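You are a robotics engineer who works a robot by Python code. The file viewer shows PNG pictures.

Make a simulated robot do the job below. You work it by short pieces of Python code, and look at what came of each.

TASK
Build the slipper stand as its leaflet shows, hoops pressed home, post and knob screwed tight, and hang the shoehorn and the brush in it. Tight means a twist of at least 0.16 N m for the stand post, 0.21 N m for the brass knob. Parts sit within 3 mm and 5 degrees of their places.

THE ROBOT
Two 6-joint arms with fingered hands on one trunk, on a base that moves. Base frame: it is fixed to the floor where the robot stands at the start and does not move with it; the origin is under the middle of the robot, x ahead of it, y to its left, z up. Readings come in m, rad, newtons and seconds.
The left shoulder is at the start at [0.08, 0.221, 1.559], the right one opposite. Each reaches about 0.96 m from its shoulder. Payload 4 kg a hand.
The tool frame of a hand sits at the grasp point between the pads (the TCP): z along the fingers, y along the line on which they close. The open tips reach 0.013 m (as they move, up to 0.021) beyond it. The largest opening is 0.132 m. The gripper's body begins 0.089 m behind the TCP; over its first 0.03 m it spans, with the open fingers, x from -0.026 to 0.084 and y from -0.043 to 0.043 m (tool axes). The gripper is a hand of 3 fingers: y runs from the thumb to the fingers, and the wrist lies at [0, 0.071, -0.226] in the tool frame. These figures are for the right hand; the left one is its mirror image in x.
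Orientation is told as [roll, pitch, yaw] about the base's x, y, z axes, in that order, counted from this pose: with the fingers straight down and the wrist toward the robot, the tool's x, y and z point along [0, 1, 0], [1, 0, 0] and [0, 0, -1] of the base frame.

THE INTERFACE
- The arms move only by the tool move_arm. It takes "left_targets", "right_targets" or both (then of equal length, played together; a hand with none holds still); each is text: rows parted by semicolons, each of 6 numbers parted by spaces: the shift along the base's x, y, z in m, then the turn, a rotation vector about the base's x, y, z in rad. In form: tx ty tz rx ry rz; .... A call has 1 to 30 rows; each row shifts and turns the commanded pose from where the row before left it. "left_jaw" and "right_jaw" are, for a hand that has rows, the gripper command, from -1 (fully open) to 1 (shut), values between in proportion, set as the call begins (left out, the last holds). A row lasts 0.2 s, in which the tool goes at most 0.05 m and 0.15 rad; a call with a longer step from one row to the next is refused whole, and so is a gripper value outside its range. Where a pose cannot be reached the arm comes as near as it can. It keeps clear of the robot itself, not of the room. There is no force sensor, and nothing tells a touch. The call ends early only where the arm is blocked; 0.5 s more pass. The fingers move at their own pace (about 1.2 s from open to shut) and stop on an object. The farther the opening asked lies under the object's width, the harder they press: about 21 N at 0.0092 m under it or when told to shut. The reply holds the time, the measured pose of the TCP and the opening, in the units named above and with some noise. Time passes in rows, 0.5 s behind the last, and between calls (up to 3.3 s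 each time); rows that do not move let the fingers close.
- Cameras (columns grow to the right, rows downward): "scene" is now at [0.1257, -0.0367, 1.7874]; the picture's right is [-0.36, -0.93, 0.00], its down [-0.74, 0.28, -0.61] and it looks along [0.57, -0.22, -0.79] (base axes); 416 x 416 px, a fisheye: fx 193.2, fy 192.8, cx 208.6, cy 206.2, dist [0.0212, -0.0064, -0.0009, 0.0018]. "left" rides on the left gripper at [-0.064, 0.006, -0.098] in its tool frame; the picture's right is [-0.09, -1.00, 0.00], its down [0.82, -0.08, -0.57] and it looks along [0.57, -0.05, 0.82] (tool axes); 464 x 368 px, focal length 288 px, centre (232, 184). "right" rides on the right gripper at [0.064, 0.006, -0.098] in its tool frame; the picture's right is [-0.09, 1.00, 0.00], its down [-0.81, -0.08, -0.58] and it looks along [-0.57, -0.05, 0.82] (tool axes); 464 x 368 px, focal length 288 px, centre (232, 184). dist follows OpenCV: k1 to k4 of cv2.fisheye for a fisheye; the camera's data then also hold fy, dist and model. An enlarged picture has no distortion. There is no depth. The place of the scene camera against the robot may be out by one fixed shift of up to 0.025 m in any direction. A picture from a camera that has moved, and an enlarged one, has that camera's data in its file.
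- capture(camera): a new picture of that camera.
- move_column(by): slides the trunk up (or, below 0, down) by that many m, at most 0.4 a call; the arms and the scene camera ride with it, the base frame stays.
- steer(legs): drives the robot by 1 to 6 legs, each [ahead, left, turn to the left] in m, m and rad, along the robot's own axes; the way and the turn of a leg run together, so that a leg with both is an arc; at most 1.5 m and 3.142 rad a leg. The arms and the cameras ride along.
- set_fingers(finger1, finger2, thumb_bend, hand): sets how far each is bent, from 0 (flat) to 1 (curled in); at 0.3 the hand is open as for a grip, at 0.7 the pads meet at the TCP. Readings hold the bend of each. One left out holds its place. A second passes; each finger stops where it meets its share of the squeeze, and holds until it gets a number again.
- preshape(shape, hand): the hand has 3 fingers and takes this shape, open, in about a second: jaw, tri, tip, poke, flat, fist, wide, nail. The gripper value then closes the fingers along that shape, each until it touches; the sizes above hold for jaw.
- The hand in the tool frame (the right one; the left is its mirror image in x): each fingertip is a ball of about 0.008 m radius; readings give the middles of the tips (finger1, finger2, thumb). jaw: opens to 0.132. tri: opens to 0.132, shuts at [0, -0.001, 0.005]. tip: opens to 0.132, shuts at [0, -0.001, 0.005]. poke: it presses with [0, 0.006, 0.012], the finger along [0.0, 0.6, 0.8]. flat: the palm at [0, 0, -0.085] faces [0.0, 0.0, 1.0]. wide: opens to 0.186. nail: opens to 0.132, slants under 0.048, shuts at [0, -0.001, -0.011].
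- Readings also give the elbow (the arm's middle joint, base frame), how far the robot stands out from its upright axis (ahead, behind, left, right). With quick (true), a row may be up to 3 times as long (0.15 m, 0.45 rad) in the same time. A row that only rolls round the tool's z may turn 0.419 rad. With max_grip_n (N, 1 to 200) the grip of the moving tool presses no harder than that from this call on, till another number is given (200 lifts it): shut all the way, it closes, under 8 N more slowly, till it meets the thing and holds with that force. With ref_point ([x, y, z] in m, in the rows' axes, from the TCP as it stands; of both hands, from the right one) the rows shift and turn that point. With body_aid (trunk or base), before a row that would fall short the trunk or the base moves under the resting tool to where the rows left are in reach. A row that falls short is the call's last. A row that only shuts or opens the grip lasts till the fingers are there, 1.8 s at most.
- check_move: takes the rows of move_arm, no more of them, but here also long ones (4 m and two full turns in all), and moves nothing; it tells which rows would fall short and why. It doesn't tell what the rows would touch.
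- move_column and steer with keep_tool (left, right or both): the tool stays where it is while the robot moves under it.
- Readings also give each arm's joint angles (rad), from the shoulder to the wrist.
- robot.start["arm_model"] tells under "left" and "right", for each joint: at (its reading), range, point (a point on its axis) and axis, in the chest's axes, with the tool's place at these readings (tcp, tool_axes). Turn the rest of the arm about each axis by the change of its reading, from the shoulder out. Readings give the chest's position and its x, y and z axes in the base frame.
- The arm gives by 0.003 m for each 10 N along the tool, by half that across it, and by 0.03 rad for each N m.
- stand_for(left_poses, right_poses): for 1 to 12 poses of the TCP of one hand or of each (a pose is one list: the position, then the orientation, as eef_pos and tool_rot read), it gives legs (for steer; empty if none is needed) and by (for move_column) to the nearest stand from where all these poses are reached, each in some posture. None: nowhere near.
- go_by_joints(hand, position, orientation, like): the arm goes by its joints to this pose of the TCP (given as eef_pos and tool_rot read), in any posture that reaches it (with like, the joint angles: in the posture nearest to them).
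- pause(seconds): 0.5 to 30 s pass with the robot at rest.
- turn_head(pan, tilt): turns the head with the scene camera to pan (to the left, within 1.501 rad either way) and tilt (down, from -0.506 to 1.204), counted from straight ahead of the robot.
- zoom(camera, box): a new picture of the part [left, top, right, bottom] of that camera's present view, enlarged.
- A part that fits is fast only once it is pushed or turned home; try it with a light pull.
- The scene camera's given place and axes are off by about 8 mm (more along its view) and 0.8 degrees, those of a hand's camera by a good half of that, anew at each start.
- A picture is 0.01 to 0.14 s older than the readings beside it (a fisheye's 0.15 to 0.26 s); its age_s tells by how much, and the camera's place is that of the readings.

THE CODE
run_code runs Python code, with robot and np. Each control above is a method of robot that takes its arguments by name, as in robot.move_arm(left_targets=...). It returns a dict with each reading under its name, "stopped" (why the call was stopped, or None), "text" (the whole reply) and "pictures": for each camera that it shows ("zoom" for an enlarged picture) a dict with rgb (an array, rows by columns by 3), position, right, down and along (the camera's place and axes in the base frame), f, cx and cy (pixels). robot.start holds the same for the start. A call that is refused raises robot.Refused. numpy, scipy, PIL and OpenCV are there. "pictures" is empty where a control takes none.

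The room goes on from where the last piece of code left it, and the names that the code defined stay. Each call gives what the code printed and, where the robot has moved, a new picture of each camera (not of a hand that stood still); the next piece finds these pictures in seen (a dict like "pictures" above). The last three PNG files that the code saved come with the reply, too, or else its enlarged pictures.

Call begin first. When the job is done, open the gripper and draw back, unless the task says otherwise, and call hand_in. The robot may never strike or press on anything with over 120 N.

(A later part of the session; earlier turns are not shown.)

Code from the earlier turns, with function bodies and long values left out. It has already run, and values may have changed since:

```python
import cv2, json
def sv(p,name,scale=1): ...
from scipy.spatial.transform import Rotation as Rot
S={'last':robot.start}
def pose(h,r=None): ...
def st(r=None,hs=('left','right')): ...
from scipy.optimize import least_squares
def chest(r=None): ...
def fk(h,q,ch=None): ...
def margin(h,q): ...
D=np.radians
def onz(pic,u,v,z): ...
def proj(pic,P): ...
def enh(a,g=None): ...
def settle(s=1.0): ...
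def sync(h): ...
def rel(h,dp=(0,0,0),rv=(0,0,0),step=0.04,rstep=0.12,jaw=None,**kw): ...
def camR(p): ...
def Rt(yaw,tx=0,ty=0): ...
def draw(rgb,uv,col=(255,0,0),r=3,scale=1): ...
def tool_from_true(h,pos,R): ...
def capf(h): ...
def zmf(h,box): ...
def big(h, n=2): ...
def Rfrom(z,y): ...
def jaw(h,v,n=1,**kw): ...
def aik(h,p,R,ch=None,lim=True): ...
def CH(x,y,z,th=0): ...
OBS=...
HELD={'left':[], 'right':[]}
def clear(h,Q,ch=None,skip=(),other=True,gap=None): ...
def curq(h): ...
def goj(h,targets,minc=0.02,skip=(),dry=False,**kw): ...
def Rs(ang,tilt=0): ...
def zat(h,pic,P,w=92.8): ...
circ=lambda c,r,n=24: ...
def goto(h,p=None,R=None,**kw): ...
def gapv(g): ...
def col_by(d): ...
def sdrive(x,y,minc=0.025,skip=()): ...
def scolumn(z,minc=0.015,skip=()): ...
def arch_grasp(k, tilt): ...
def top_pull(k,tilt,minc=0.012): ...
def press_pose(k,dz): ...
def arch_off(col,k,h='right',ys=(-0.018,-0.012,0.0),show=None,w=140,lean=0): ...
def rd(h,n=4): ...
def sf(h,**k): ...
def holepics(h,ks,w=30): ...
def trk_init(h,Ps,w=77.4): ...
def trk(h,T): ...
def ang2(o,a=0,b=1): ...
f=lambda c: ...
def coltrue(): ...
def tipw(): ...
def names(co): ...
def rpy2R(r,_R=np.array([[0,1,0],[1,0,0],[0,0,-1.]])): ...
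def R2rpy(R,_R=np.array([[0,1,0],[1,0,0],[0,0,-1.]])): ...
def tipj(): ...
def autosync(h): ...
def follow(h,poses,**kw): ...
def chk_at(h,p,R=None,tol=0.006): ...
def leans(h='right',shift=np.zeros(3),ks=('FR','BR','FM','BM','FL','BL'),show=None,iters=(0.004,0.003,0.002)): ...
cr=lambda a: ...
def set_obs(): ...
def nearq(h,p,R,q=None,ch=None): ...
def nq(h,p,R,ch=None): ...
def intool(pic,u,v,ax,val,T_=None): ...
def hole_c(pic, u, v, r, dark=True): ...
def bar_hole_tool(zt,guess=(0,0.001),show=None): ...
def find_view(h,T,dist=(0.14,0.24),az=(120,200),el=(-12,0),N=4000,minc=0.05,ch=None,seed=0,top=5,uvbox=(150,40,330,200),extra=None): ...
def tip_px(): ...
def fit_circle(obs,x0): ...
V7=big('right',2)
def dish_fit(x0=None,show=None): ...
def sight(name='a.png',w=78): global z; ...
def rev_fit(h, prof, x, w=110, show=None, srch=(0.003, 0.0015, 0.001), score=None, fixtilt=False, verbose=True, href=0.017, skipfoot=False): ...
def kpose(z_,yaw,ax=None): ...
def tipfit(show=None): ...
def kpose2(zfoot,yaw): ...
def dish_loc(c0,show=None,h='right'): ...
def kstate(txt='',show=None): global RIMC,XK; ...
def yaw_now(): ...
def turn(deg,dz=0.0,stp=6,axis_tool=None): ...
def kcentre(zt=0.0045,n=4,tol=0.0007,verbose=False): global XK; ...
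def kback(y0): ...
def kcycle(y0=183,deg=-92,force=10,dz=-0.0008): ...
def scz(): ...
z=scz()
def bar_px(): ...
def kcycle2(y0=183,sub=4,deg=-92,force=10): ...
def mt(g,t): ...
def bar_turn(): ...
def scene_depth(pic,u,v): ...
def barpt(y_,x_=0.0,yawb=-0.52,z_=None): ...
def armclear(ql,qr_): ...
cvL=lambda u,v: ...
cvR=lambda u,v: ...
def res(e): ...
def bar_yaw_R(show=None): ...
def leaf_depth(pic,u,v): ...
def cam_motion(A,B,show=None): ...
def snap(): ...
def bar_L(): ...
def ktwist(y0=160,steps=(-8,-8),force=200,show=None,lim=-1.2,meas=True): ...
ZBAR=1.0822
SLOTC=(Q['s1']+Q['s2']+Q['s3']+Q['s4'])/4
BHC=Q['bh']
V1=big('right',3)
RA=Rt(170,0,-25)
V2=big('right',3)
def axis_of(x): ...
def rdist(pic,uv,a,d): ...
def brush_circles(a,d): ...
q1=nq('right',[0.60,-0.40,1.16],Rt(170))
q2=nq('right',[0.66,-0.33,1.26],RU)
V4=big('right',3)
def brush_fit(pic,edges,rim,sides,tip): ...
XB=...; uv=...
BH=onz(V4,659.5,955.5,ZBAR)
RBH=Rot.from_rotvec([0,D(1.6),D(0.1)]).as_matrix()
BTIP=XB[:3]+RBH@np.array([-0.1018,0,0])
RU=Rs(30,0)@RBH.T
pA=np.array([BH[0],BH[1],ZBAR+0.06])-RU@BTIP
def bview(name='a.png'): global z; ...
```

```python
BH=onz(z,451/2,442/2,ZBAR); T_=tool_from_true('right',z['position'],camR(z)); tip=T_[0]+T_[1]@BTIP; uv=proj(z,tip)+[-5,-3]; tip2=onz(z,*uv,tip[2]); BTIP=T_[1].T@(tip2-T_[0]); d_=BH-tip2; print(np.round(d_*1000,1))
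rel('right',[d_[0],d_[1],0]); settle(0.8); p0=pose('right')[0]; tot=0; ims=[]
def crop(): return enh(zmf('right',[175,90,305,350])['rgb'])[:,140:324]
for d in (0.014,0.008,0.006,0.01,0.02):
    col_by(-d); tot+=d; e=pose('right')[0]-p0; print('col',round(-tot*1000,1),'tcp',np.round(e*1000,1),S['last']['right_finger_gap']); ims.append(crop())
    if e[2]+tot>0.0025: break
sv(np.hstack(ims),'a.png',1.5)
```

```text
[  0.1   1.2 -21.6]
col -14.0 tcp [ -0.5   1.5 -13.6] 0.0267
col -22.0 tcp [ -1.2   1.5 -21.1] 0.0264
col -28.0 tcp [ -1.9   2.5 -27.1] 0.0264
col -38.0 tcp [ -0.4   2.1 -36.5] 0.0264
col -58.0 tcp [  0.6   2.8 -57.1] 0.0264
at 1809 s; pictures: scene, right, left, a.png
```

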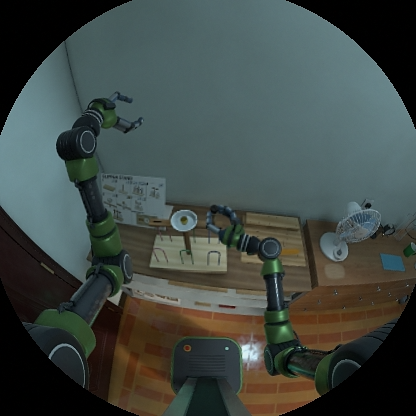

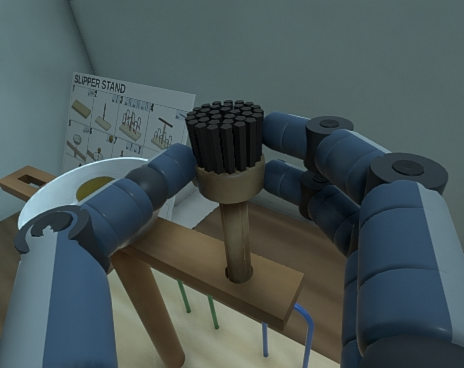

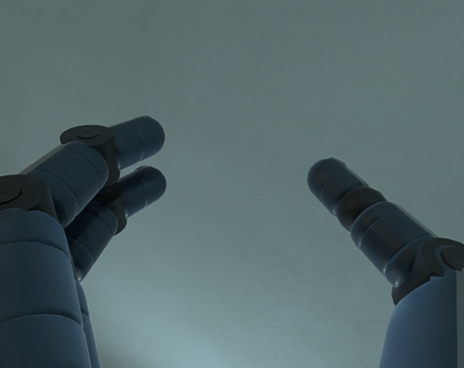

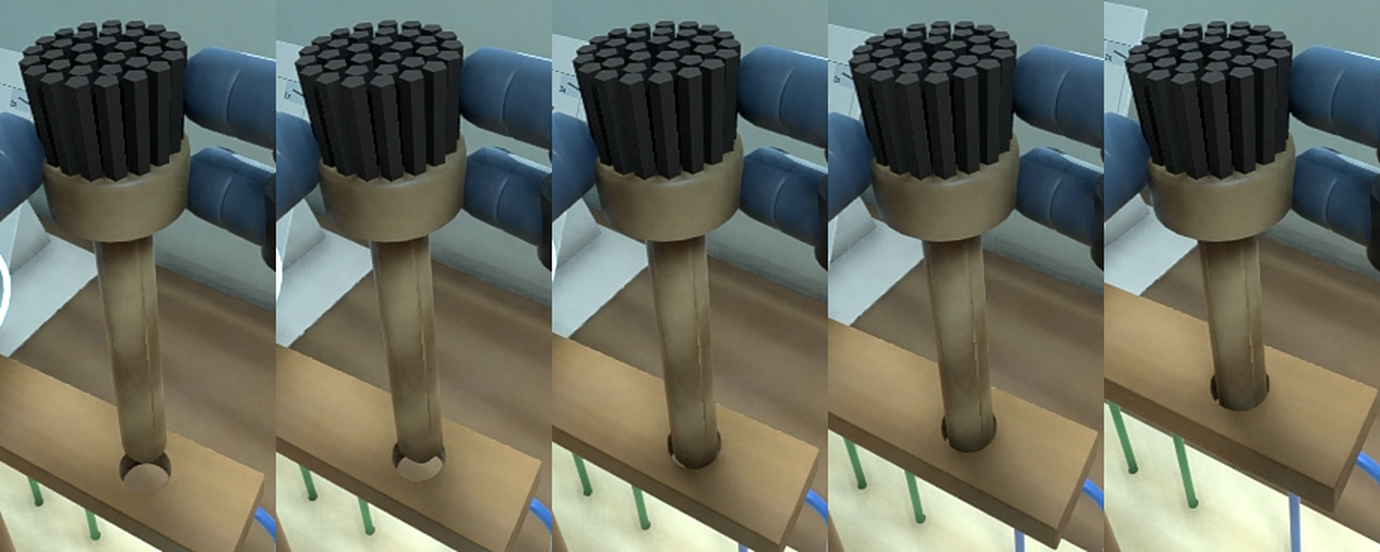

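```python
print(clear('left',[curq('left')],(chest()[0]-[0,0,0.06],chest()[1])))
ims=[]
for zt in (1.135,1.115,1.108):
    d=pose('right')[0][2]-zt; col_by(-d); tot+=d; e=pose('right')[0]-p0; print('col',round(-tot*1000,1),'tcp',np.round(e*1000,1),pose('right')[0],S['last']['right_finger_gap']); ims.append(enh(zmf('right',[150,90,340,241])['rgb']))
    if abs(pose('right')[0][2]-zt)>0.003: break
sv(np.hstack(ims),'a.png',1)
sv(enh(zmf('scene',[170,195,250,275])['rgb']),'b.png',2)
```

```text
{'dish': 0.186, 'bar': 0.196, 'hoopFL': 0.211, 'knob': 0.234}
col -84.3 tcp [ -0.1   0.9 -82.9] [ 0.6378 -0.019   1.1355] 0.0264
col -104.8 tcp [   0.7    2.4 -105. ] [ 0.6386 -0.0175  1.1134] 0.0264
col -110.2 tcp [  -0.3    1.9 -111.1] [ 0.6376 -0.018   1.1073] 0.0264
at 1813 s; pictures: scene, right, left, a.png, b.png
```

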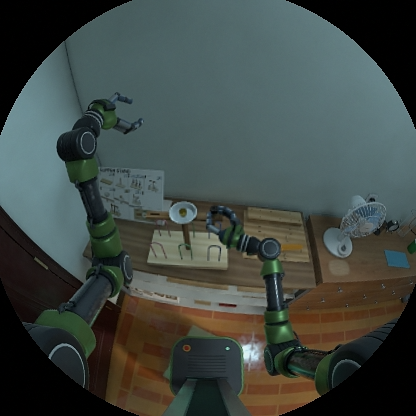

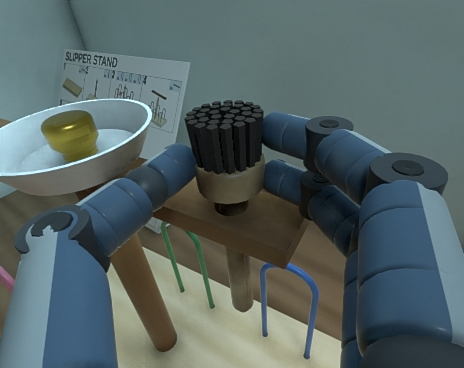

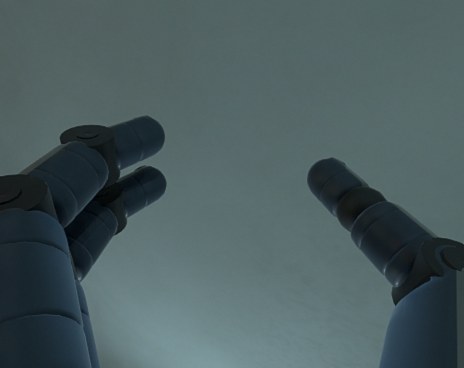

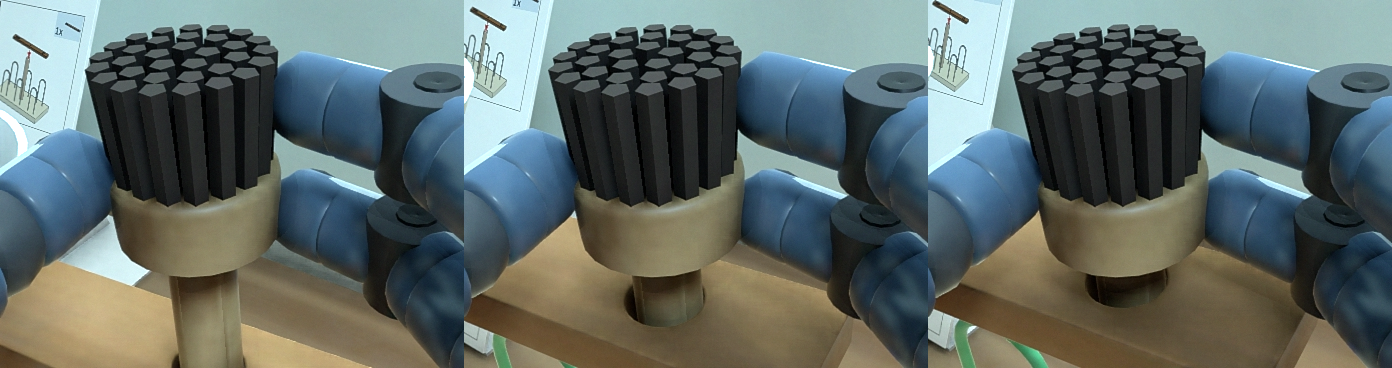

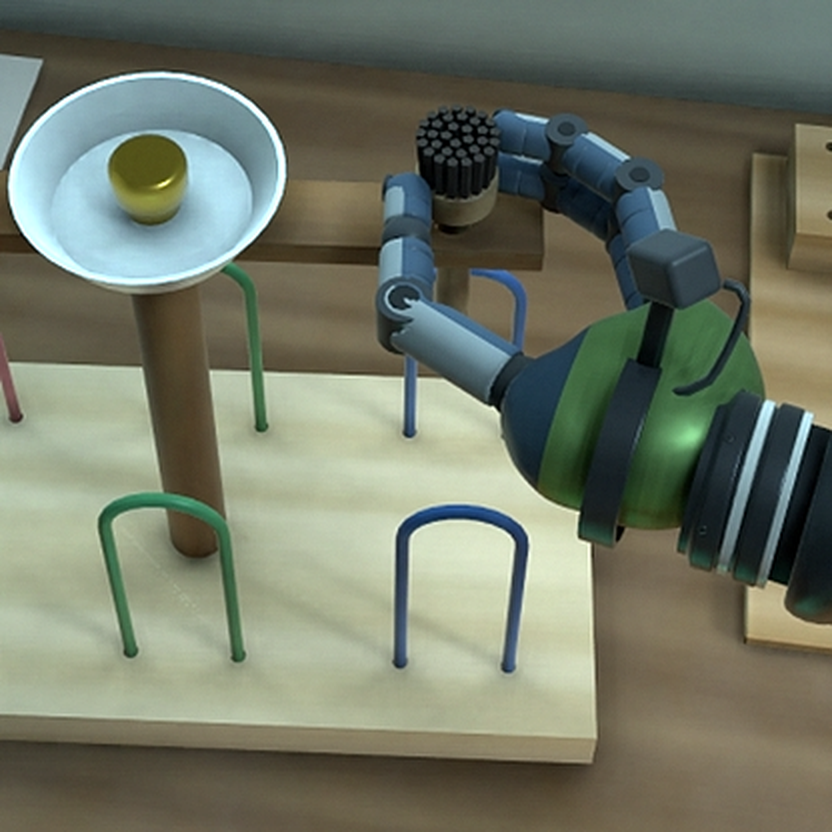

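```python
col_by(-0.003); print(pose('right')[0]); ims=[enh(zmf('right',[150,90,340,241])['rgb'])]
jaw('right',1.0,max_grip_n=1); settle(1.0); ims.append(enh(zmf('right',[150,90,340,241])['rgb'])); print(S['last']['right_finger_gap'])
jaw('right',gapv(0.036),max_grip_n=4); settle(1.0); jaw('right',gapv(0.055),max_grip_n=200); settle(0.5); ims.append(enh(zmf('right',[150,90,340,241])['rgb'])); print(S['last']['right_finger_gap']); HELD['right']=[]
sv(np.hstack(ims),'a.png',1)
```

```text
[ 0.6375 -0.0193  1.1056]
0.0278
0.0545
at 1820 s; pictures: scene, right, a.png
```

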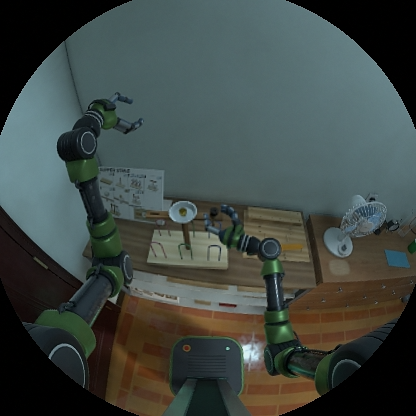

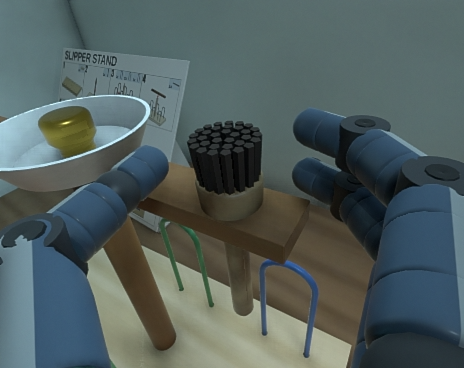

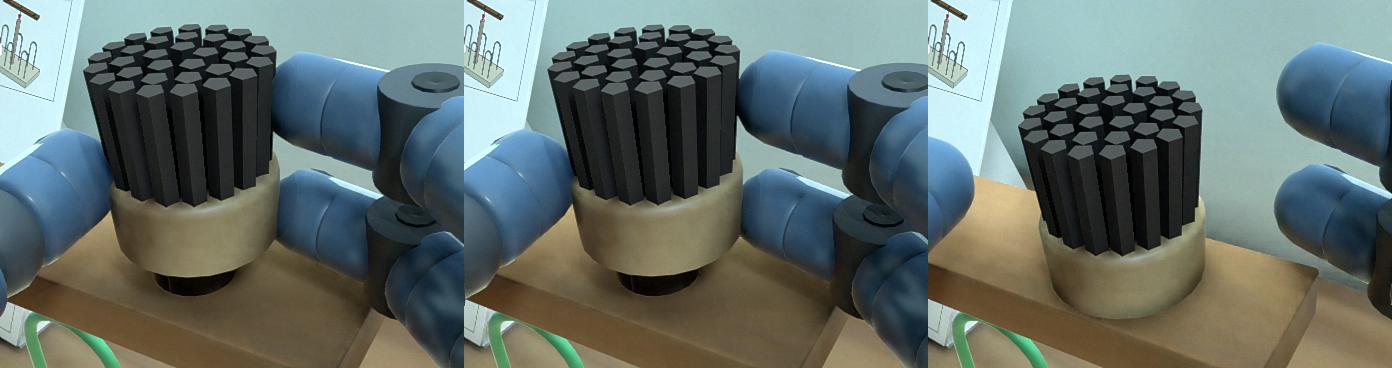

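```python
sync('right'); rel('right',np.array([0,0,0.006])); rel('right',-0.09*np.array([np.cos(D(30)),np.sin(D(30)),0])+[0,0,0.02],step=0.02); settle(0.5)
OBS['brush']=([BHC[0]-0.017,BHC[1]-0.017,0.975],[BHC[0]+0.017,BHC[1]+0.017,1.12],False)
print(scolumn(1.582))
QPR=np.array([-0.15,0.7,0,2.2,0.6,-0.9,0.3]); print(fk('right',QPR)[0],goj('right',[QPR],minc=0.04)); settle(0.5); st()
HC=np.array([0.652,-0.352,0.825])
for b_ in ((0.06,-0.25),(0.06,-0.32),(0.06,-0.40)):
    q=nq('left',HC,Rt(182),CH(*b_,1.38)); print(b_,None if q is None else (np.round(q,2),margin('left',q),clear('left',[q],CH(*b_,1.38),skip=('tray','table'))),clear('right',[QPR],CH(*b_,1.38),other=False))
for b_ in ((0.0,0.0),(0.0,0.1),(-0.05,0.1),(-0.05,0.0),(0.0,-0.1)):
    for cz in (1.35,1.44):
        for tl in (0,):
            RH=Rs(0,tl)@Rot.from_rotvec([0,0,np.pi]).as_matrix(); print(b_,cz,[np.round(q,2) for q in aik('left',SLOTC+[0,0,0.02],RH,CH(*b_,cz))])
```

```text
sim {'r:bar': 0.076, 'r:brush': 0.077, 'r:dish': 0.098, 'r:knob': 0.144}
True
right 20 rows {'brush': 0.178, 'dish': 0.203, 'bar': 0.207, 'knob': 0.222} [-0.15  0.7   2.2   0.6  -0.9   0.3 ]
[ 0.6382 -0.09    1.8118] True
left [0.741, 0.2447, 1.6059] [0.988, 0.898, -2.462] gap 0.06 q [0.192, 0.707, 0.0, 2.114, 0.286, -1.014, -2.67]
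right [0.6411, -0.0928, 1.8154] [2.717, -0.332, -2.095] gap 0.0545 q [-0.147, 0.709, 0.0, 2.215, 0.595, -0.916, 0.314]
t 1830.0 stopped None base [0.0234, -0.0092, 0.025] chest [0.0294, -0.0065, 1.5804]
(0.06, -0.25) (array([-0.64,  0.47,  0.  ,  1.16, -0.46, -1.11, -2.37]), np.float64(0.6289052562906554), {'arm': 0.052, 'rack': 0.098, 'board': 0.197, 'hoopFR': 0.198}) {'fan': 0.164, 'wall': 0.244, 'table': 0.247, 'tray': 0.256}
(0.06, -0.32) (array([-0.53,  0.36,  0.  ,  1.35, -0.39, -1.12, -2.51]), np.float64(0.4877302126469458), {'rack': 0.098, 'arm': 0.099, 'board': 0.197, 'fan': 0.198}) {'fan': 0.108, 'wall': 0.236, 'table': 0.246, 'cab': 0.249}
(0.06, -0.4) (array([-0.38,  0.26,  0.  ,  1.49, -0.29, -1.11, -2.68]), np.float64(0.3200413679002967), {'rack': 0.098, 'arm': 0.158, 'board': 0.197, 'fan': 0.198}) {'fan': 0.062, 'wall': 0.228, 'cab': 0.239, 'table': 0.246}
(0.0, 0.0) 1.35 [array([ 0.2 , -0.04,  0.  ,  2.1 ,  1.21, -0.99,  0.6 ]), array([ 0.2 , -0.04,  0.  ,  2.1 , -1.93,  0.99, -2.54])]
(0.0, 0.0) 1.44 [array([ 0.2 , -0.1 ,  0.  ,  1.9 ,  1.4 , -0.92,  0.28]), array([ 0.2 , -0.1 ,  0.  ,  1.9 , -1.75,  0.92, -2.86])]
(0.0, 0.1) 1.35 [array([-0.09, -0.06,  0.  ,  2.12,  0.97, -0.76,  0.76]), array([-0.09, -0.06,  0.  ,  2.12, -2.17,  0.76, -2.38])]
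(0.0, 0.1) 1.44 [array([-0.09, -0.12,  0.  ,  1.91,  1.26, -0.64,  0.38]), array([-0.09, -0.12,  0.  ,  1.91, -1.88,  0.64, -2.76])]
(-0.05, 0.1) 1.35 [array([-0.08,  0.07,  0.  ,  1.98,  1.  , -0.76,  0.73]), array([-0.08,  0.07,  0.  ,  1.98, -2.15,  0.76, -2.41])]
(-0.05, 0.1) 1.44 [array([-0.08,  0.01,  0.  ,  1.77,  1.28, -0.65,  0.36]), array([-0.08,  0.01,  0.  ,  1.77, -1.87,  0.65, -2.78])]
(-0.05, 0.0) 1.35 [array([ 0.18,  0.08,  0.  ,  1.96,  1.2 , -0.96,  0.59]), array([ 0.18,  0.08,  0.  ,  1.96, -1.94,  0.96, -2.55])]
(-0.05, 0.0) 1.44 [array([ 0.18,  0.03,  0.  ,  1.76,  1.39, -0.89,  0.28]), array([ 0.18,  0.03,  0.  ,  1.76, -1.75,  0.89, -2.87])]
(0.0, -0.1) 1.35 [array([ 0.47,  0.04,  0.  ,  2.01,  1.37, -1.21,  0.52]), array([ 0.47,  0.04,  0.  ,  2.01, -1.77,  1.21, -2.62])]
(0.0, -0.1) 1.44 [array([ 0.47, -0.02,  0.  ,  1.8 ,  1.48, -1.18,  0.24]), array([ 0.47, -0.02,  0.  ,  1.8 , -1.67,  1.18, -2.9 ])]
at 1830 s; pictures: scene, right, left
```

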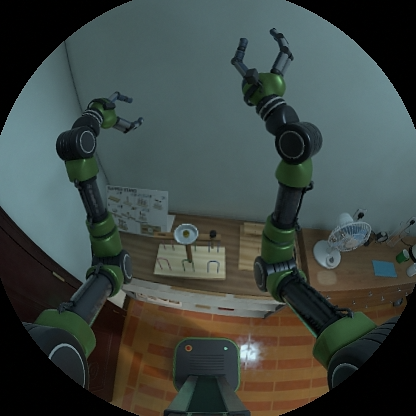

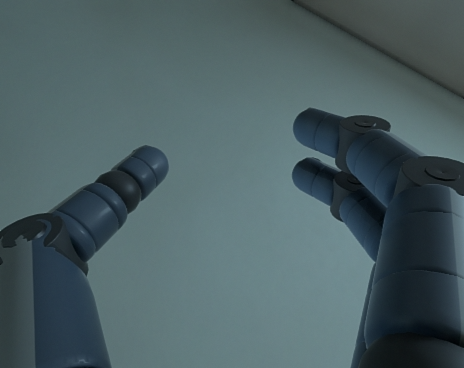

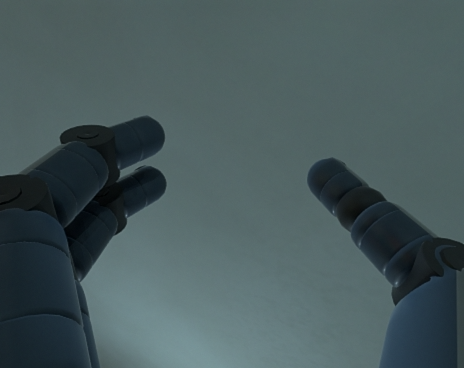

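```python
QPR=np.array([-0.25,0.9,0,2.1,0.6,-0.9,0.3]); print(goj('right',[QPR],minc=0.04))
print(sdrive(0.05,-0.32)); jaw('left',gapv(0.056),max_grip_n=8)
RS_=Rt(182.2); q1=nq('left',HC+[0,0.0,0.27],RS_); print(q1); print(goj('left',[q1],minc=0.04)); settle(0.5)
print(scolumn(1.38)); pA=HC+[0,0,0.055]; print(goj('left',[(pA,RS_)],minc=0.01)); settle(0.7); chk_at('left',pA,RS_); st(); print(S['last']['left_fingertips'])
V6=big('left',3); sv(enh(V6['rgb']),'a.png',1)
```

```text
right 4 rows {'arm': 0.261, 'brush': 0.275, 'bar': 0.29, 'dish': 0.301} [-0.25  0.9   2.1   0.6  -0.9   0.3 ]
True
sim {'l:wall': 0.176, 'r:fan': 0.188, 'l:dish': 0.22, 'l:brush': 0.232}
True
[-0.5123  0.4097  0.      1.4787 -0.366  -1.2897 -2.5873]
left 20 rows {'arm': 0.051, 'wall': 0.116, 'fan': 0.209, 'brush': 0.229} [-0.51  0.41  1.48 -0.37 -1.29 -2.59]
True
sim {'l:tray': 0.049, 'l:table': 0.086, 'l:rack': 0.127, 'r:fan': 0.132}
True
left 2 rows {'tray': 0.026, 'arm': 0.058, 'table': 0.063, 'rack': 0.112} [-0.51  0.4   1.44 -0.37 -1.25 -2.57]
True
left [0.651, -0.3528, 0.8791] [-0.001, 0.006, -3.104] gap 0.0564 q [-0.513, 0.386, 0.0, 1.464, -0.374, -1.25, -2.571]
right [0.6398, -0.3639, 1.6933] [2.795, -0.27, -2.048] gap 0.0542 q [-0.267, 0.894, 0.0, 2.117, 0.578, -0.906, 0.309]
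t 1846.9 stopped None base [0.0498, -0.317, -0.015] chest [0.0518, -0.3171, 1.3807]
[[-0.0119, 0.0361, 0.0052], [0.0117, 0.0355, 0.005], [0.0004, -0.0368, 0.0042]]
at 1847 s; pictures: scene, right, left, a.png
```

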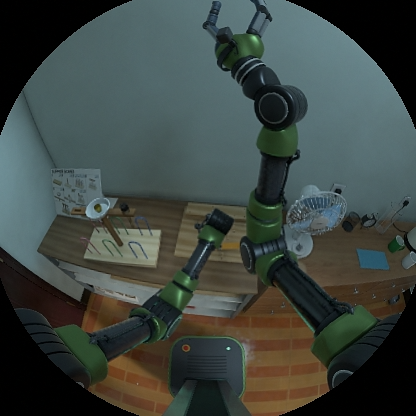

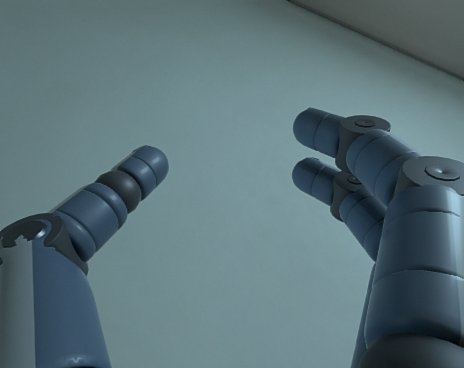

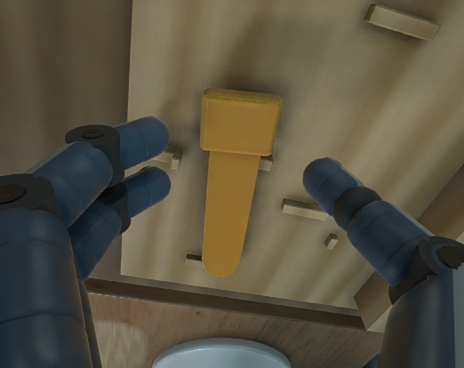

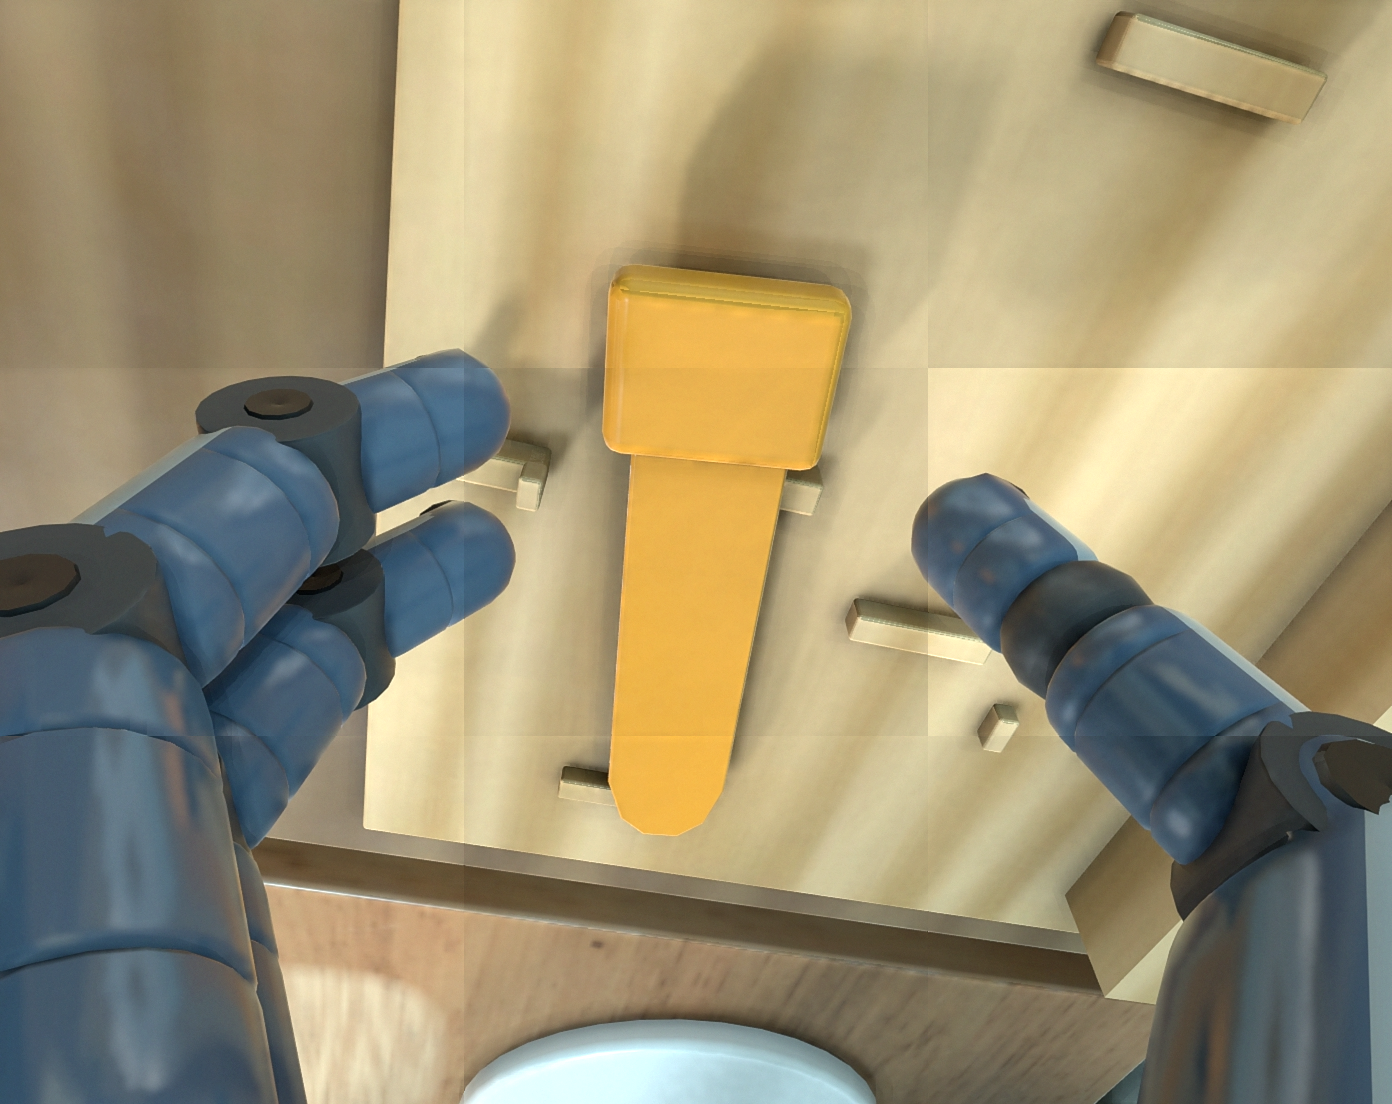

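```python
pA=np.array([0.585,-0.365,0.87]); RA=Rt(182,0,-35); print(nq('left',pA,RA),goj('left',[(pA,RA)],minc=0.003)); settle(0.7); chk_at('left',pA,RA)
V7=big('left',3); sv(enh(V7['rgb']),'a.png',1); print(V7['position'])
```

```text
left 7 rows {'tray': -0.006, 'table': 0.029, 'arm': 0.029, 'rack': 0.123} [-0.78 -0.    1.71 -1.11 -0.9  -1.95]
NOT MOVED
[-0.781  -0.0008  0.      1.7067 -1.1141 -0.9005 -1.9518] False
Traceback (most recent call last):
  File "code261", line 1, in <module>
    pA=np.array([0.585,-0.365,0.87]); RA=Rt(182,0,-35); print(nq('left',pA,RA),goj('left',[(pA,RA)],minc=0.003)); settle(0.7); chk_at('left',pA,RA)
                                                                                                                               ~~~~~~^^^^^^^^^^^^^^
  File "code169", line 9, in chk_at
    if e>tol or a>0.03 or np.linalg.norm(pj-pm)>0.008: raise RuntimeError('%s not at target: %s vs %s, angle %.3f'%(h,pm,np.round(p,4),a))
                                                       ^^^^^^^^^^^^^^^^^^^^^^^^^^^^^^^^^^^^^^^^^^^^^^^^^^^^^^^^^^^^^^^^^^^^^^^^^^^^^^^^^^^
RuntimeError: left not at target: [ 0.6509 -0.3528  0.879 ] vs [ 0.585 -0.365  0.87 ], angle 0.605
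at 1848 s; pictures: scene
```

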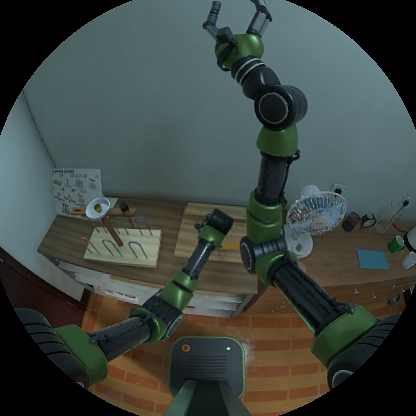

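```python
pA=np.array([0.715,-0.355,0.89]); RA=Rt(182,0,25); print(nq('left',pA,RA),goj('left',[(pA,RA)],minc=0.01)); settle(0.7); chk_at('left',pA,RA)
V7=big('left',3); sv(enh(V7['rgb']),'a.png',1); print(V7['position'])
```

```text
left 9 rows {'tray': 0.005, 'table': 0.042, 'rack': 0.046, 'arm': 0.066} [-0.39  1.01  0.41 -0.13 -1.19 -2.68]
NOT MOVED
[-0.3905  1.0096  0.      0.41   -0.1324 -1.1897 -2.6752] False
Traceback (most recent call last):
  File "code262", line 1, in <module>
    pA=np.array([0.715,-0.355,0.89]); RA=Rt(182,0,25); print(nq('left',pA,RA),goj('left',[(pA,RA)],minc=0.01)); settle(0.7); chk_at('left',pA,RA)
                                                                                                                             ~~~~~~^^^^^^^^^^^^^^
  File "code169", line 9, in chk_at
    if e>tol or a>0.03 or np.linalg.norm(pj-pm)>0.008: raise RuntimeError('%s not at target: %s vs %s, angle %.3f'%(h,pm,np.round(p,4),a))
                                                       ^^^^^^^^^^^^^^^^^^^^^^^^^^^^^^^^^^^^^^^^^^^^^^^^^^^^^^^^^^^^^^^^^^^^^^^^^^^^^^^^^^^
RuntimeError: left not at target: [ 0.651  -0.3528  0.879 ] vs [ 0.715 -0.355  0.89 ], angle 0.443
at 1848 s; pictures: scene
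```

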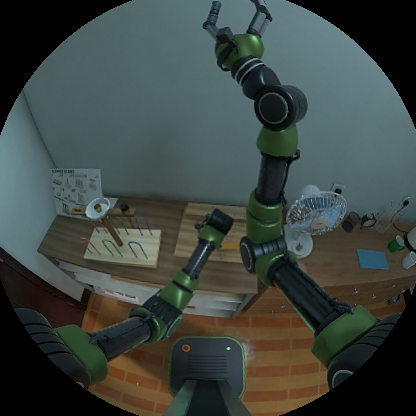

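```python
pA=np.array([0.595,-0.345,0.89]); RA=Rt(182,0,-22); print(nq('left',pA,RA),goj('left',[(pA,RA)],minc=0.01)); settle(0.7); chk_at('left',pA,RA)
V7=big('left',3); sv(enh(V7['rgb']),'a.png',1); print(V7['position'])
```

```text
left 5 rows {'tray': 0.016, 'arm': 0.021, 'table': 0.053, 'rack': 0.129} [-0.66  0.07  1.79 -0.72 -1.04 -2.33]
[-0.6626  0.0733  0.      1.7923 -0.7222 -1.0356 -2.3291] True
[ 0.5464 -0.2819  0.9758]
at 1850 s; pictures: scene, left, a.png
```

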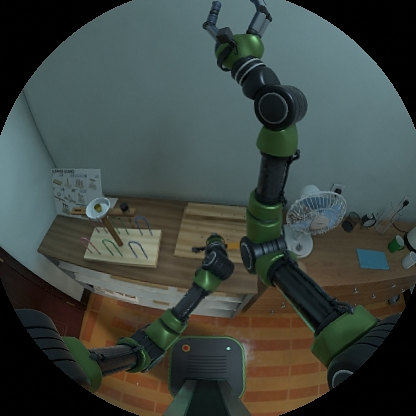

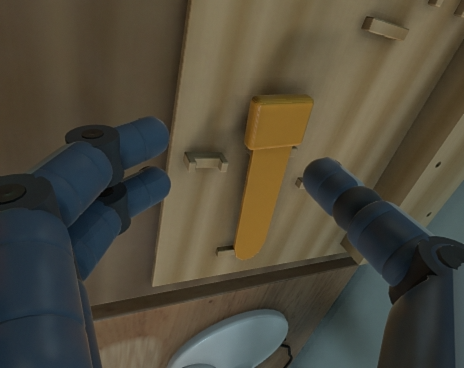

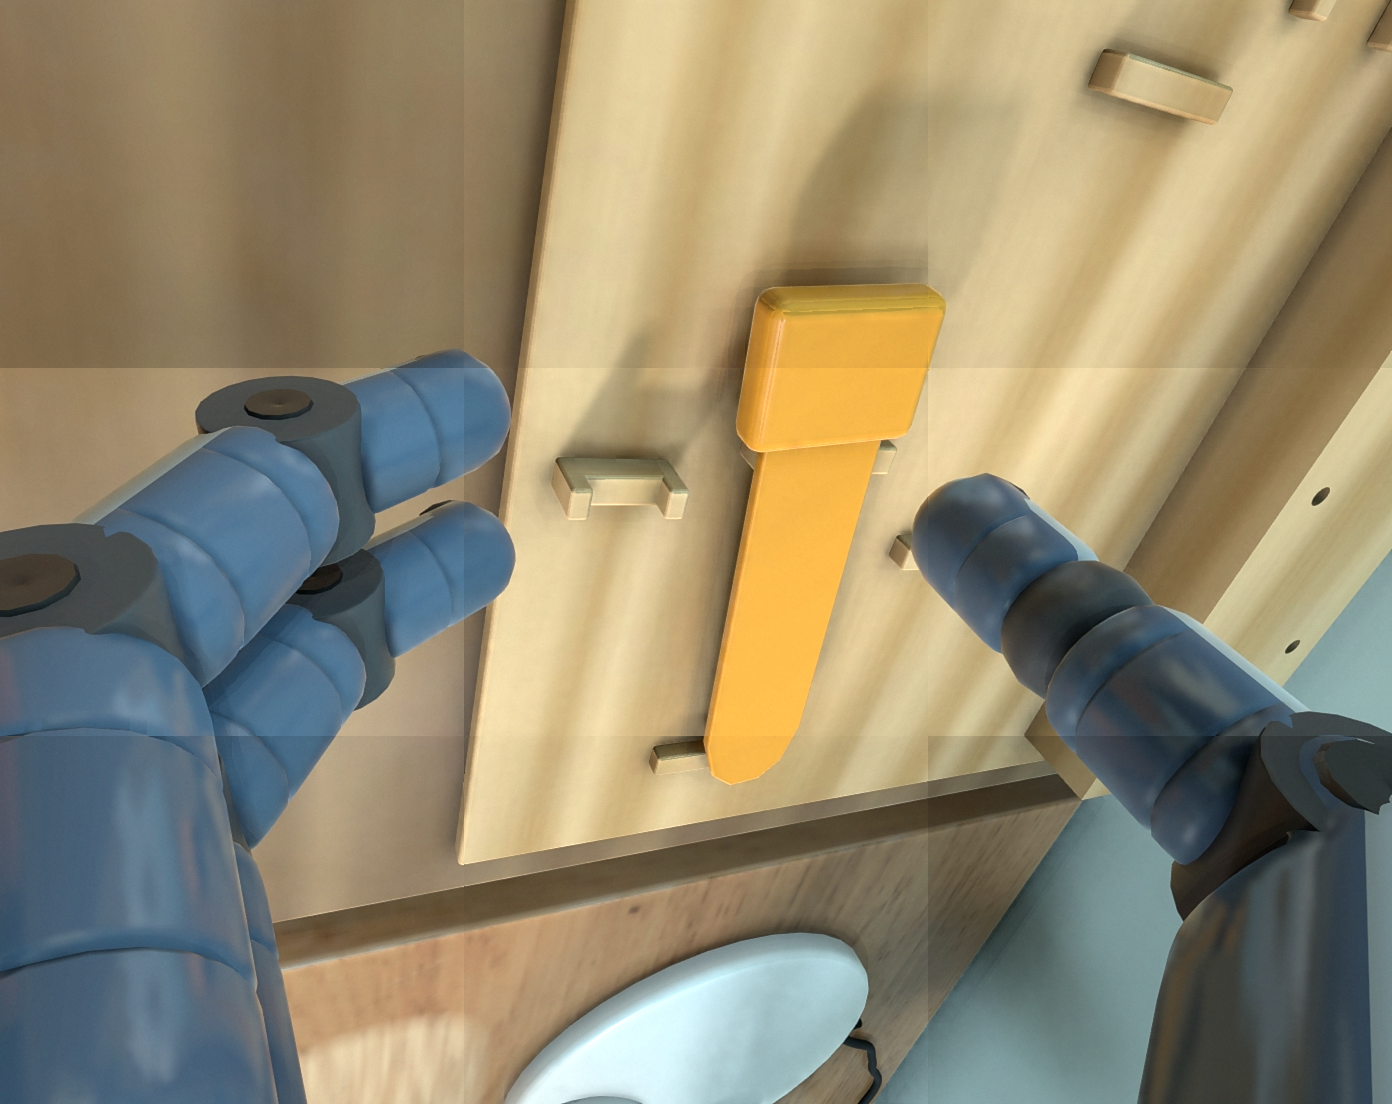

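```python
def orange_contour(pic,step=6,show=False):
    a=cv2.GaussianBlur(pic['rgb'].astype(np.float32),(0,0),0.7); sat=(a[...,0]-a[...,2])/(a[...,0]+8); rg=a[...,0]/(a[...,1]+3)
    m=((sat>0.56)&(rg>1.08)&(a[...,0]>0.45*np.percentile(a[...,0],95))).astype(np.uint8); m=cv2.morphologyEx(m,cv2.MORPH_CLOSE,np.ones((5,5),np.uint8)); m=cv2.morphologyEx(m,cv2.MORPH_OPEN,np.ones((5,5),np.uint8))
    n,lab,stt,_=cv2.connectedComponentsWithStats(m); i=1+np.argmax(stt[1:,4]); c=max(cv2.findContours((lab==i).astype(np.uint8),cv2.RETR_EXTERNAL,cv2.CHAIN_APPROX_NONE)[0],key=len)[:,0].astype(float)+0.5
    return c[::step]
_sp=np.array([[np.cos(a)*np.cos(b),np.sin(a)*np.cos(b),np.sin(b)] for a in np.linspace(0,2*np.pi,16,endpoint=False) for b in np.linspace(-np.pi/2,np.pi/2,9)])
def horn_parts(sh):
    W_,L_,T_,r_,w_,t_,s1,s2,w2,s3,w3=sh
    cs=np.array([[x,y,z_] for x in(-r_,-L_+r_) for y in(-W_/2+r_,W_/2-r_) for z_ in(-T_/2+r_,T_/2-r_)])
    head=(cs[:,None]+r_*_sp[None]).reshape(-1,3)
    blade=np.array([[s_,sg*y,z_] for s_,y in((-0.002,w_/2),(s1,w_/2),(s2,w2),(s3,w3)) for sg in(-1,1) for z_ in(-t_/2,t_/2)])
    return head,blade
def hull_sd(H,pts):
    H=cv2.convexHull(H.astype(np.float32),returnPoints=False)[:,0],H; H=H[1][H[0]]; E=np.roll(H,-1,0)-H; L=np.linalg.norm(E,axis=1); k=L>1e-6; H,E,L=H[k],E[k],L[k]
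    t=np.clip(((pts[:,None]-H[None])*E[None]).sum(2)/L**2,0,1); d=np.linalg.norm(pts[:,None]-H[None]-t[...,None]*E[None],axis=2).min(1)
    cr=E[None,:,0]*(pts[:,None,1]-H[None,:,1])-E[None,:,1]*(pts[:,None,0]-H[None,:,0]); ins=(cr>=0).all(1)|(cr<=0).all(1)
    return np.where(ins,-d,d)
def horn_res(pic,pts,P,R,sh):
    hd,bl=horn_parts(sh); return np.minimum(hull_sd(proj(pic,P+hd@R.T),pts),hull_sd(proj(pic,P+bl@R.T),pts))+0.5
VS=[V6,V7,V1,V2]; CS=[orange_contour(v,8) for v in VS]
SH0=np.array([0.044,0.035,0.012,0.003,0.032,0.003,0.105,0.12,0.0113,0.128,0.005]); PH0=np.array([0.6528,-0.370,0.8195]); RH0=Rfrom([0,0,-1],[-1,0,0])@Rot.from_rotvec([0,-D(2.6),D(-2.2)]).as_matrix(); print(np.round(RH0,3))
def res(x):
    P=PH0+x[:3]; R=RH0@Rot.from_rotvec(x[3:6]).as_matrix(); sh=SH0+x[6:17]; offs=[np.zeros(3),x[17:20],x[20:23],x[20:23]+x[23:26]]
    return np.r_[np.concatenate([horn_res(v,c,P+o,R,sh) for v,c,o in zip(VS,CS,offs)]),x[17:20]/0.0007,x[20:23]/0.003,x[23:26]/0.0007,x[6:17]/0.004]
s=least_squares(res,np.zeros(26),x_scale=1e-3,loss='soft_l1',max_nfev=60); s=least_squares(res,s.x,x_scale=1e-3,loss='cauchy',max_nfev=60); x=s.x
PH=PH0+x[:3]; RH=RH0@Rot.from_rotvec(x[3:6]).as_matrix(); SH=SH0+x[6:17]; print(np.round(PH,4),np.round(RH,3),np.round(SH*1000,1),np.round(x[17:]*1000,1),np.median(np.abs(s.fun)))
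def horn_draw(pic,P,R,pts=None):
    im=enh(pic['rgb']).copy()
    for part in horn_parts(SH): H=cv2.convexHull(np.round((proj(pic,P+part@R.T)-0.5)*16).astype(np.int32)); cv2.polylines(im,[H],True,(255,0,0),1,cv2.LINE_AA,4)
    return im if pts is None else draw(im,pts,(0,0,255),1)
sv(np.hstack([horn_draw(V6,PH,RH,CS[0])[240:860,560:900],horn_draw(V7,PH+x[17:20],RH,CS[1])[240:860,660:1000]]),'a.png',1.8)
```

```text
[[ 0.038 -0.999 -0.001]
 [-0.998 -0.038  0.045]
 [-0.045 -0.001 -0.999]]
[ 0.6548 -0.3728  0.8214] [[ 0.038 -0.999  0.016]
 [-0.999 -0.037  0.036]
 [-0.035 -0.017 -0.999]] [ 43.3  35.8  11.4   3.9  31.2   2.7 105.6 120.7  11.7 127.6   4.9] [-0.1  1.6  0.8 -2.8  3.5 -0.1  0.2 -0.8 -1.3] 0.31938572604964466
at 1850 s; pictures: a.png
```

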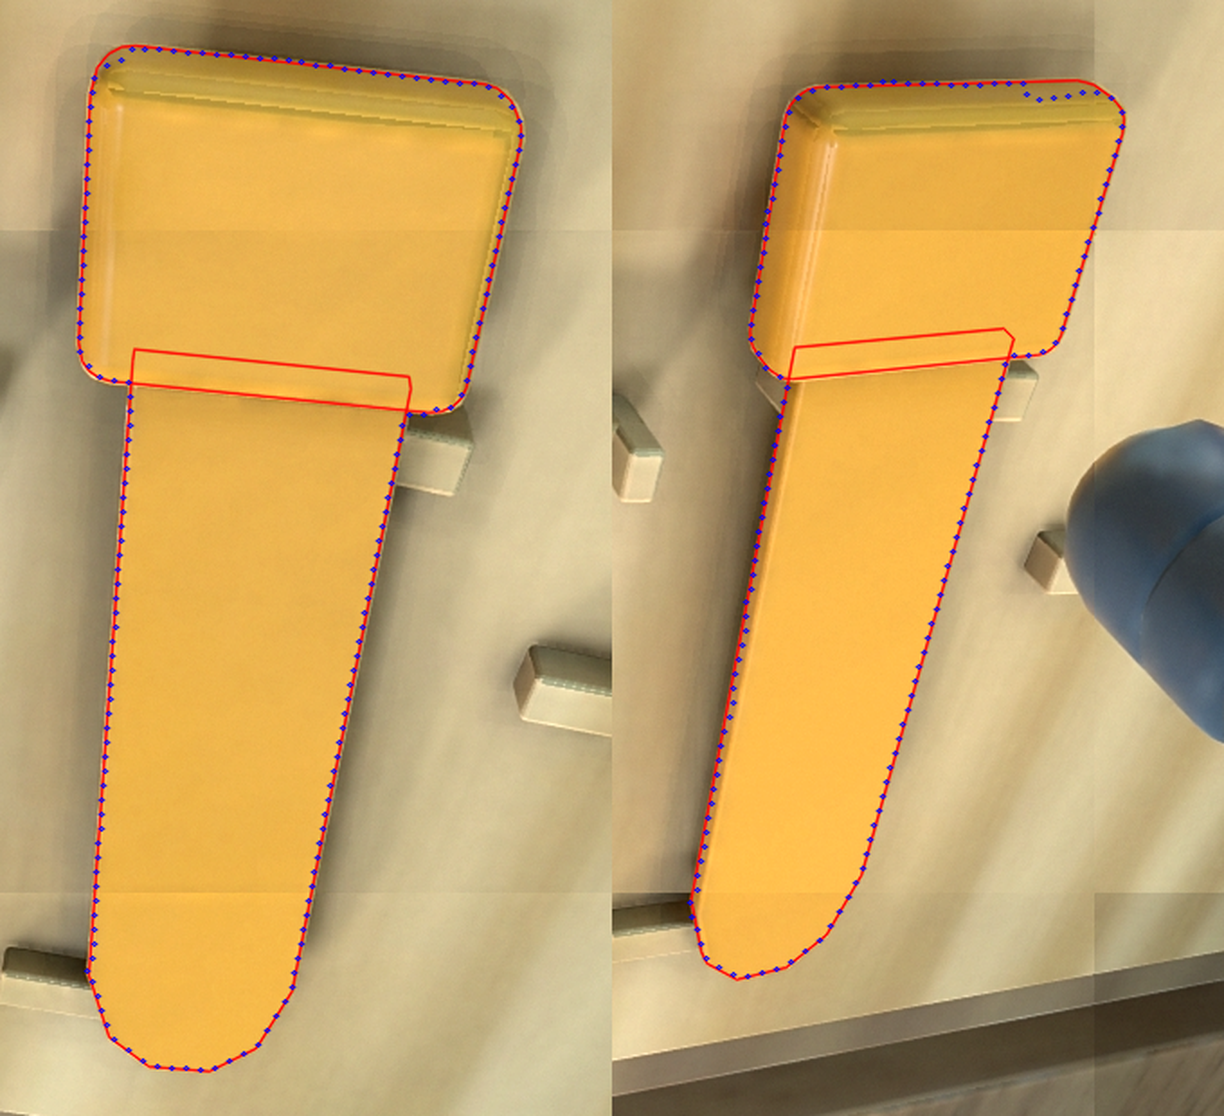

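```python
p=capf('left'); sv(p,'l.png',2)
s_=robot.capture(camera='scene')['pictures']['scene']; sv(s_,'s.png',2)
st()
```

```text
left [0.5941, -0.3451, 0.8873] [0.011, 0.384, -3.102] gap 0.0564 q [-0.67, 0.065, 0.0, 1.801, -0.731, -1.038, -2.321]
right [0.6399, -0.3637, 1.6932] [2.795, -0.27, -2.048] gap 0.0542 q [-0.267, 0.894, 0.0, 2.115, 0.578, -0.904, 0.307]
t 1850.3 stopped None base [0.0498, -0.317, -0.015] chest [0.0512, -0.3169, 1.3807]
at 1850 s; pictures: l.png, s.png
```

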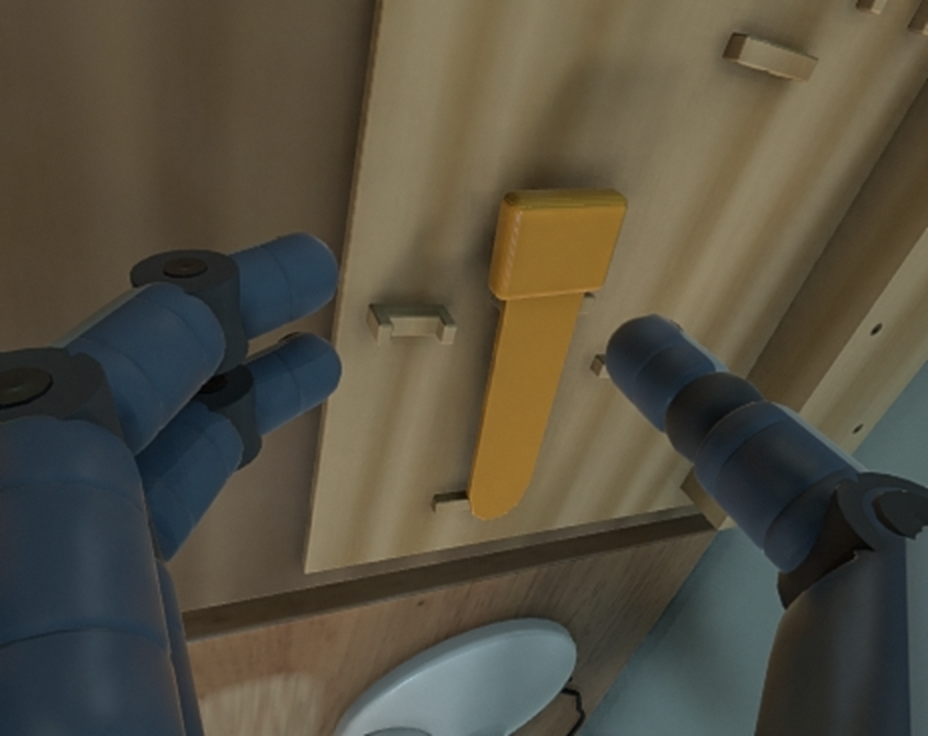

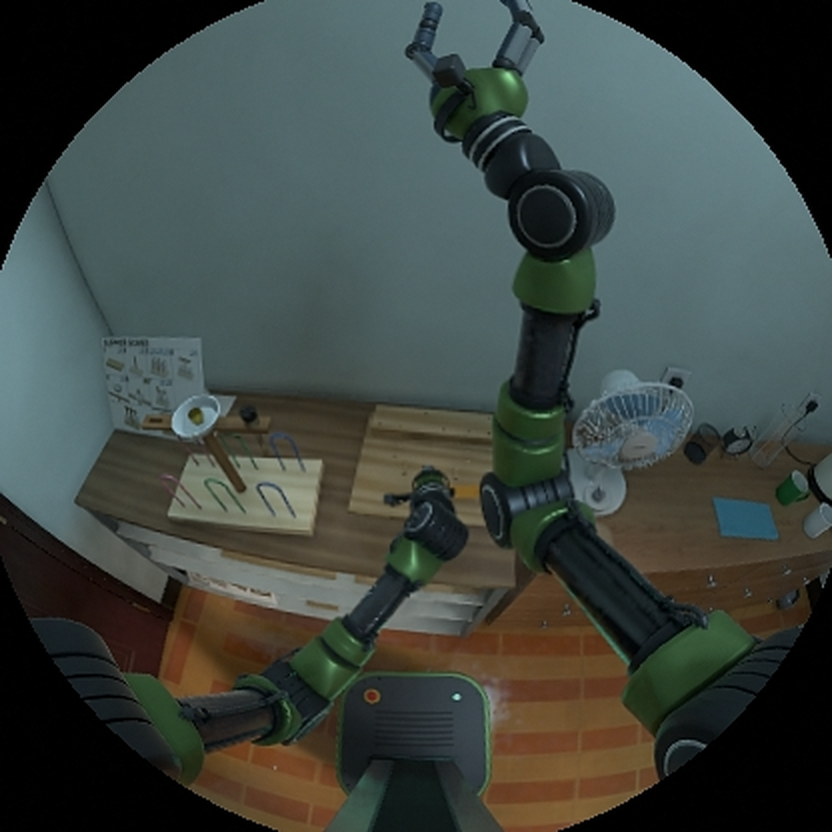

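```python
RS_=Rt(182.2)
HC_=PH+RH@np.array([-SH[1]/2,0,0]); print('head centre',HC_)
pg=np.array([HC_[0],HC_[1],0.875])
ok=goj('left',[(pg,RS_)],minc=0.012,skip=('tray',),dry=True)
print(RS_)
```

```text
head centre [ 0.6542 -0.3549  0.8221]
left 5 rows {'arm': 0.021, 'table': 0.05, 'rack': 0.108, 'fan': 0.192} [-0.51  0.41  1.41 -0.37 -1.23 -2.56]
[[ 0.0384 -0.9993  0.    ]
 [-0.9993 -0.0384  0.    ]
 [ 0.      0.     -1.    ]]
at 1850 s; pictures: none, as the robot has not moved
```

```python
r=goj('left',[(pg,RS_)],minc=0.012,skip=('tray',)); settle(0.6); st(hs=('left',)); chk_at('left',pg,RS_)
p1=big('left',2)
pts=orange_contour(p1)
print(len(pts), np.round(np.percentile(horn_res(p1,pts,PH,RH,SH),[5,25,50,75,95]),1))
sv(horn_draw(p1,PH,RH,pts),'l.png')
```

```text
left 5 rows {'arm': 0.021, 'table': 0.05, 'rack': 0.108, 'fan': 0.192} [-0.51  0.41  1.41 -0.37 -1.23 -2.56]
left [0.6554, -0.3571, 0.8785] [0.003, 0.009, -3.104] gap 0.0564 q [-0.515, 0.398, 0.0, 1.442, -0.375, -1.234, -2.564]
t 1852.3 stopped None base [0.0498, -0.317, -0.015] chest [0.0519, -0.3171, 1.3807]
161 [-2.9 -1.2 -0.7 -0.1  2.9]
at 1852 s; pictures: scene, left, l.png
```

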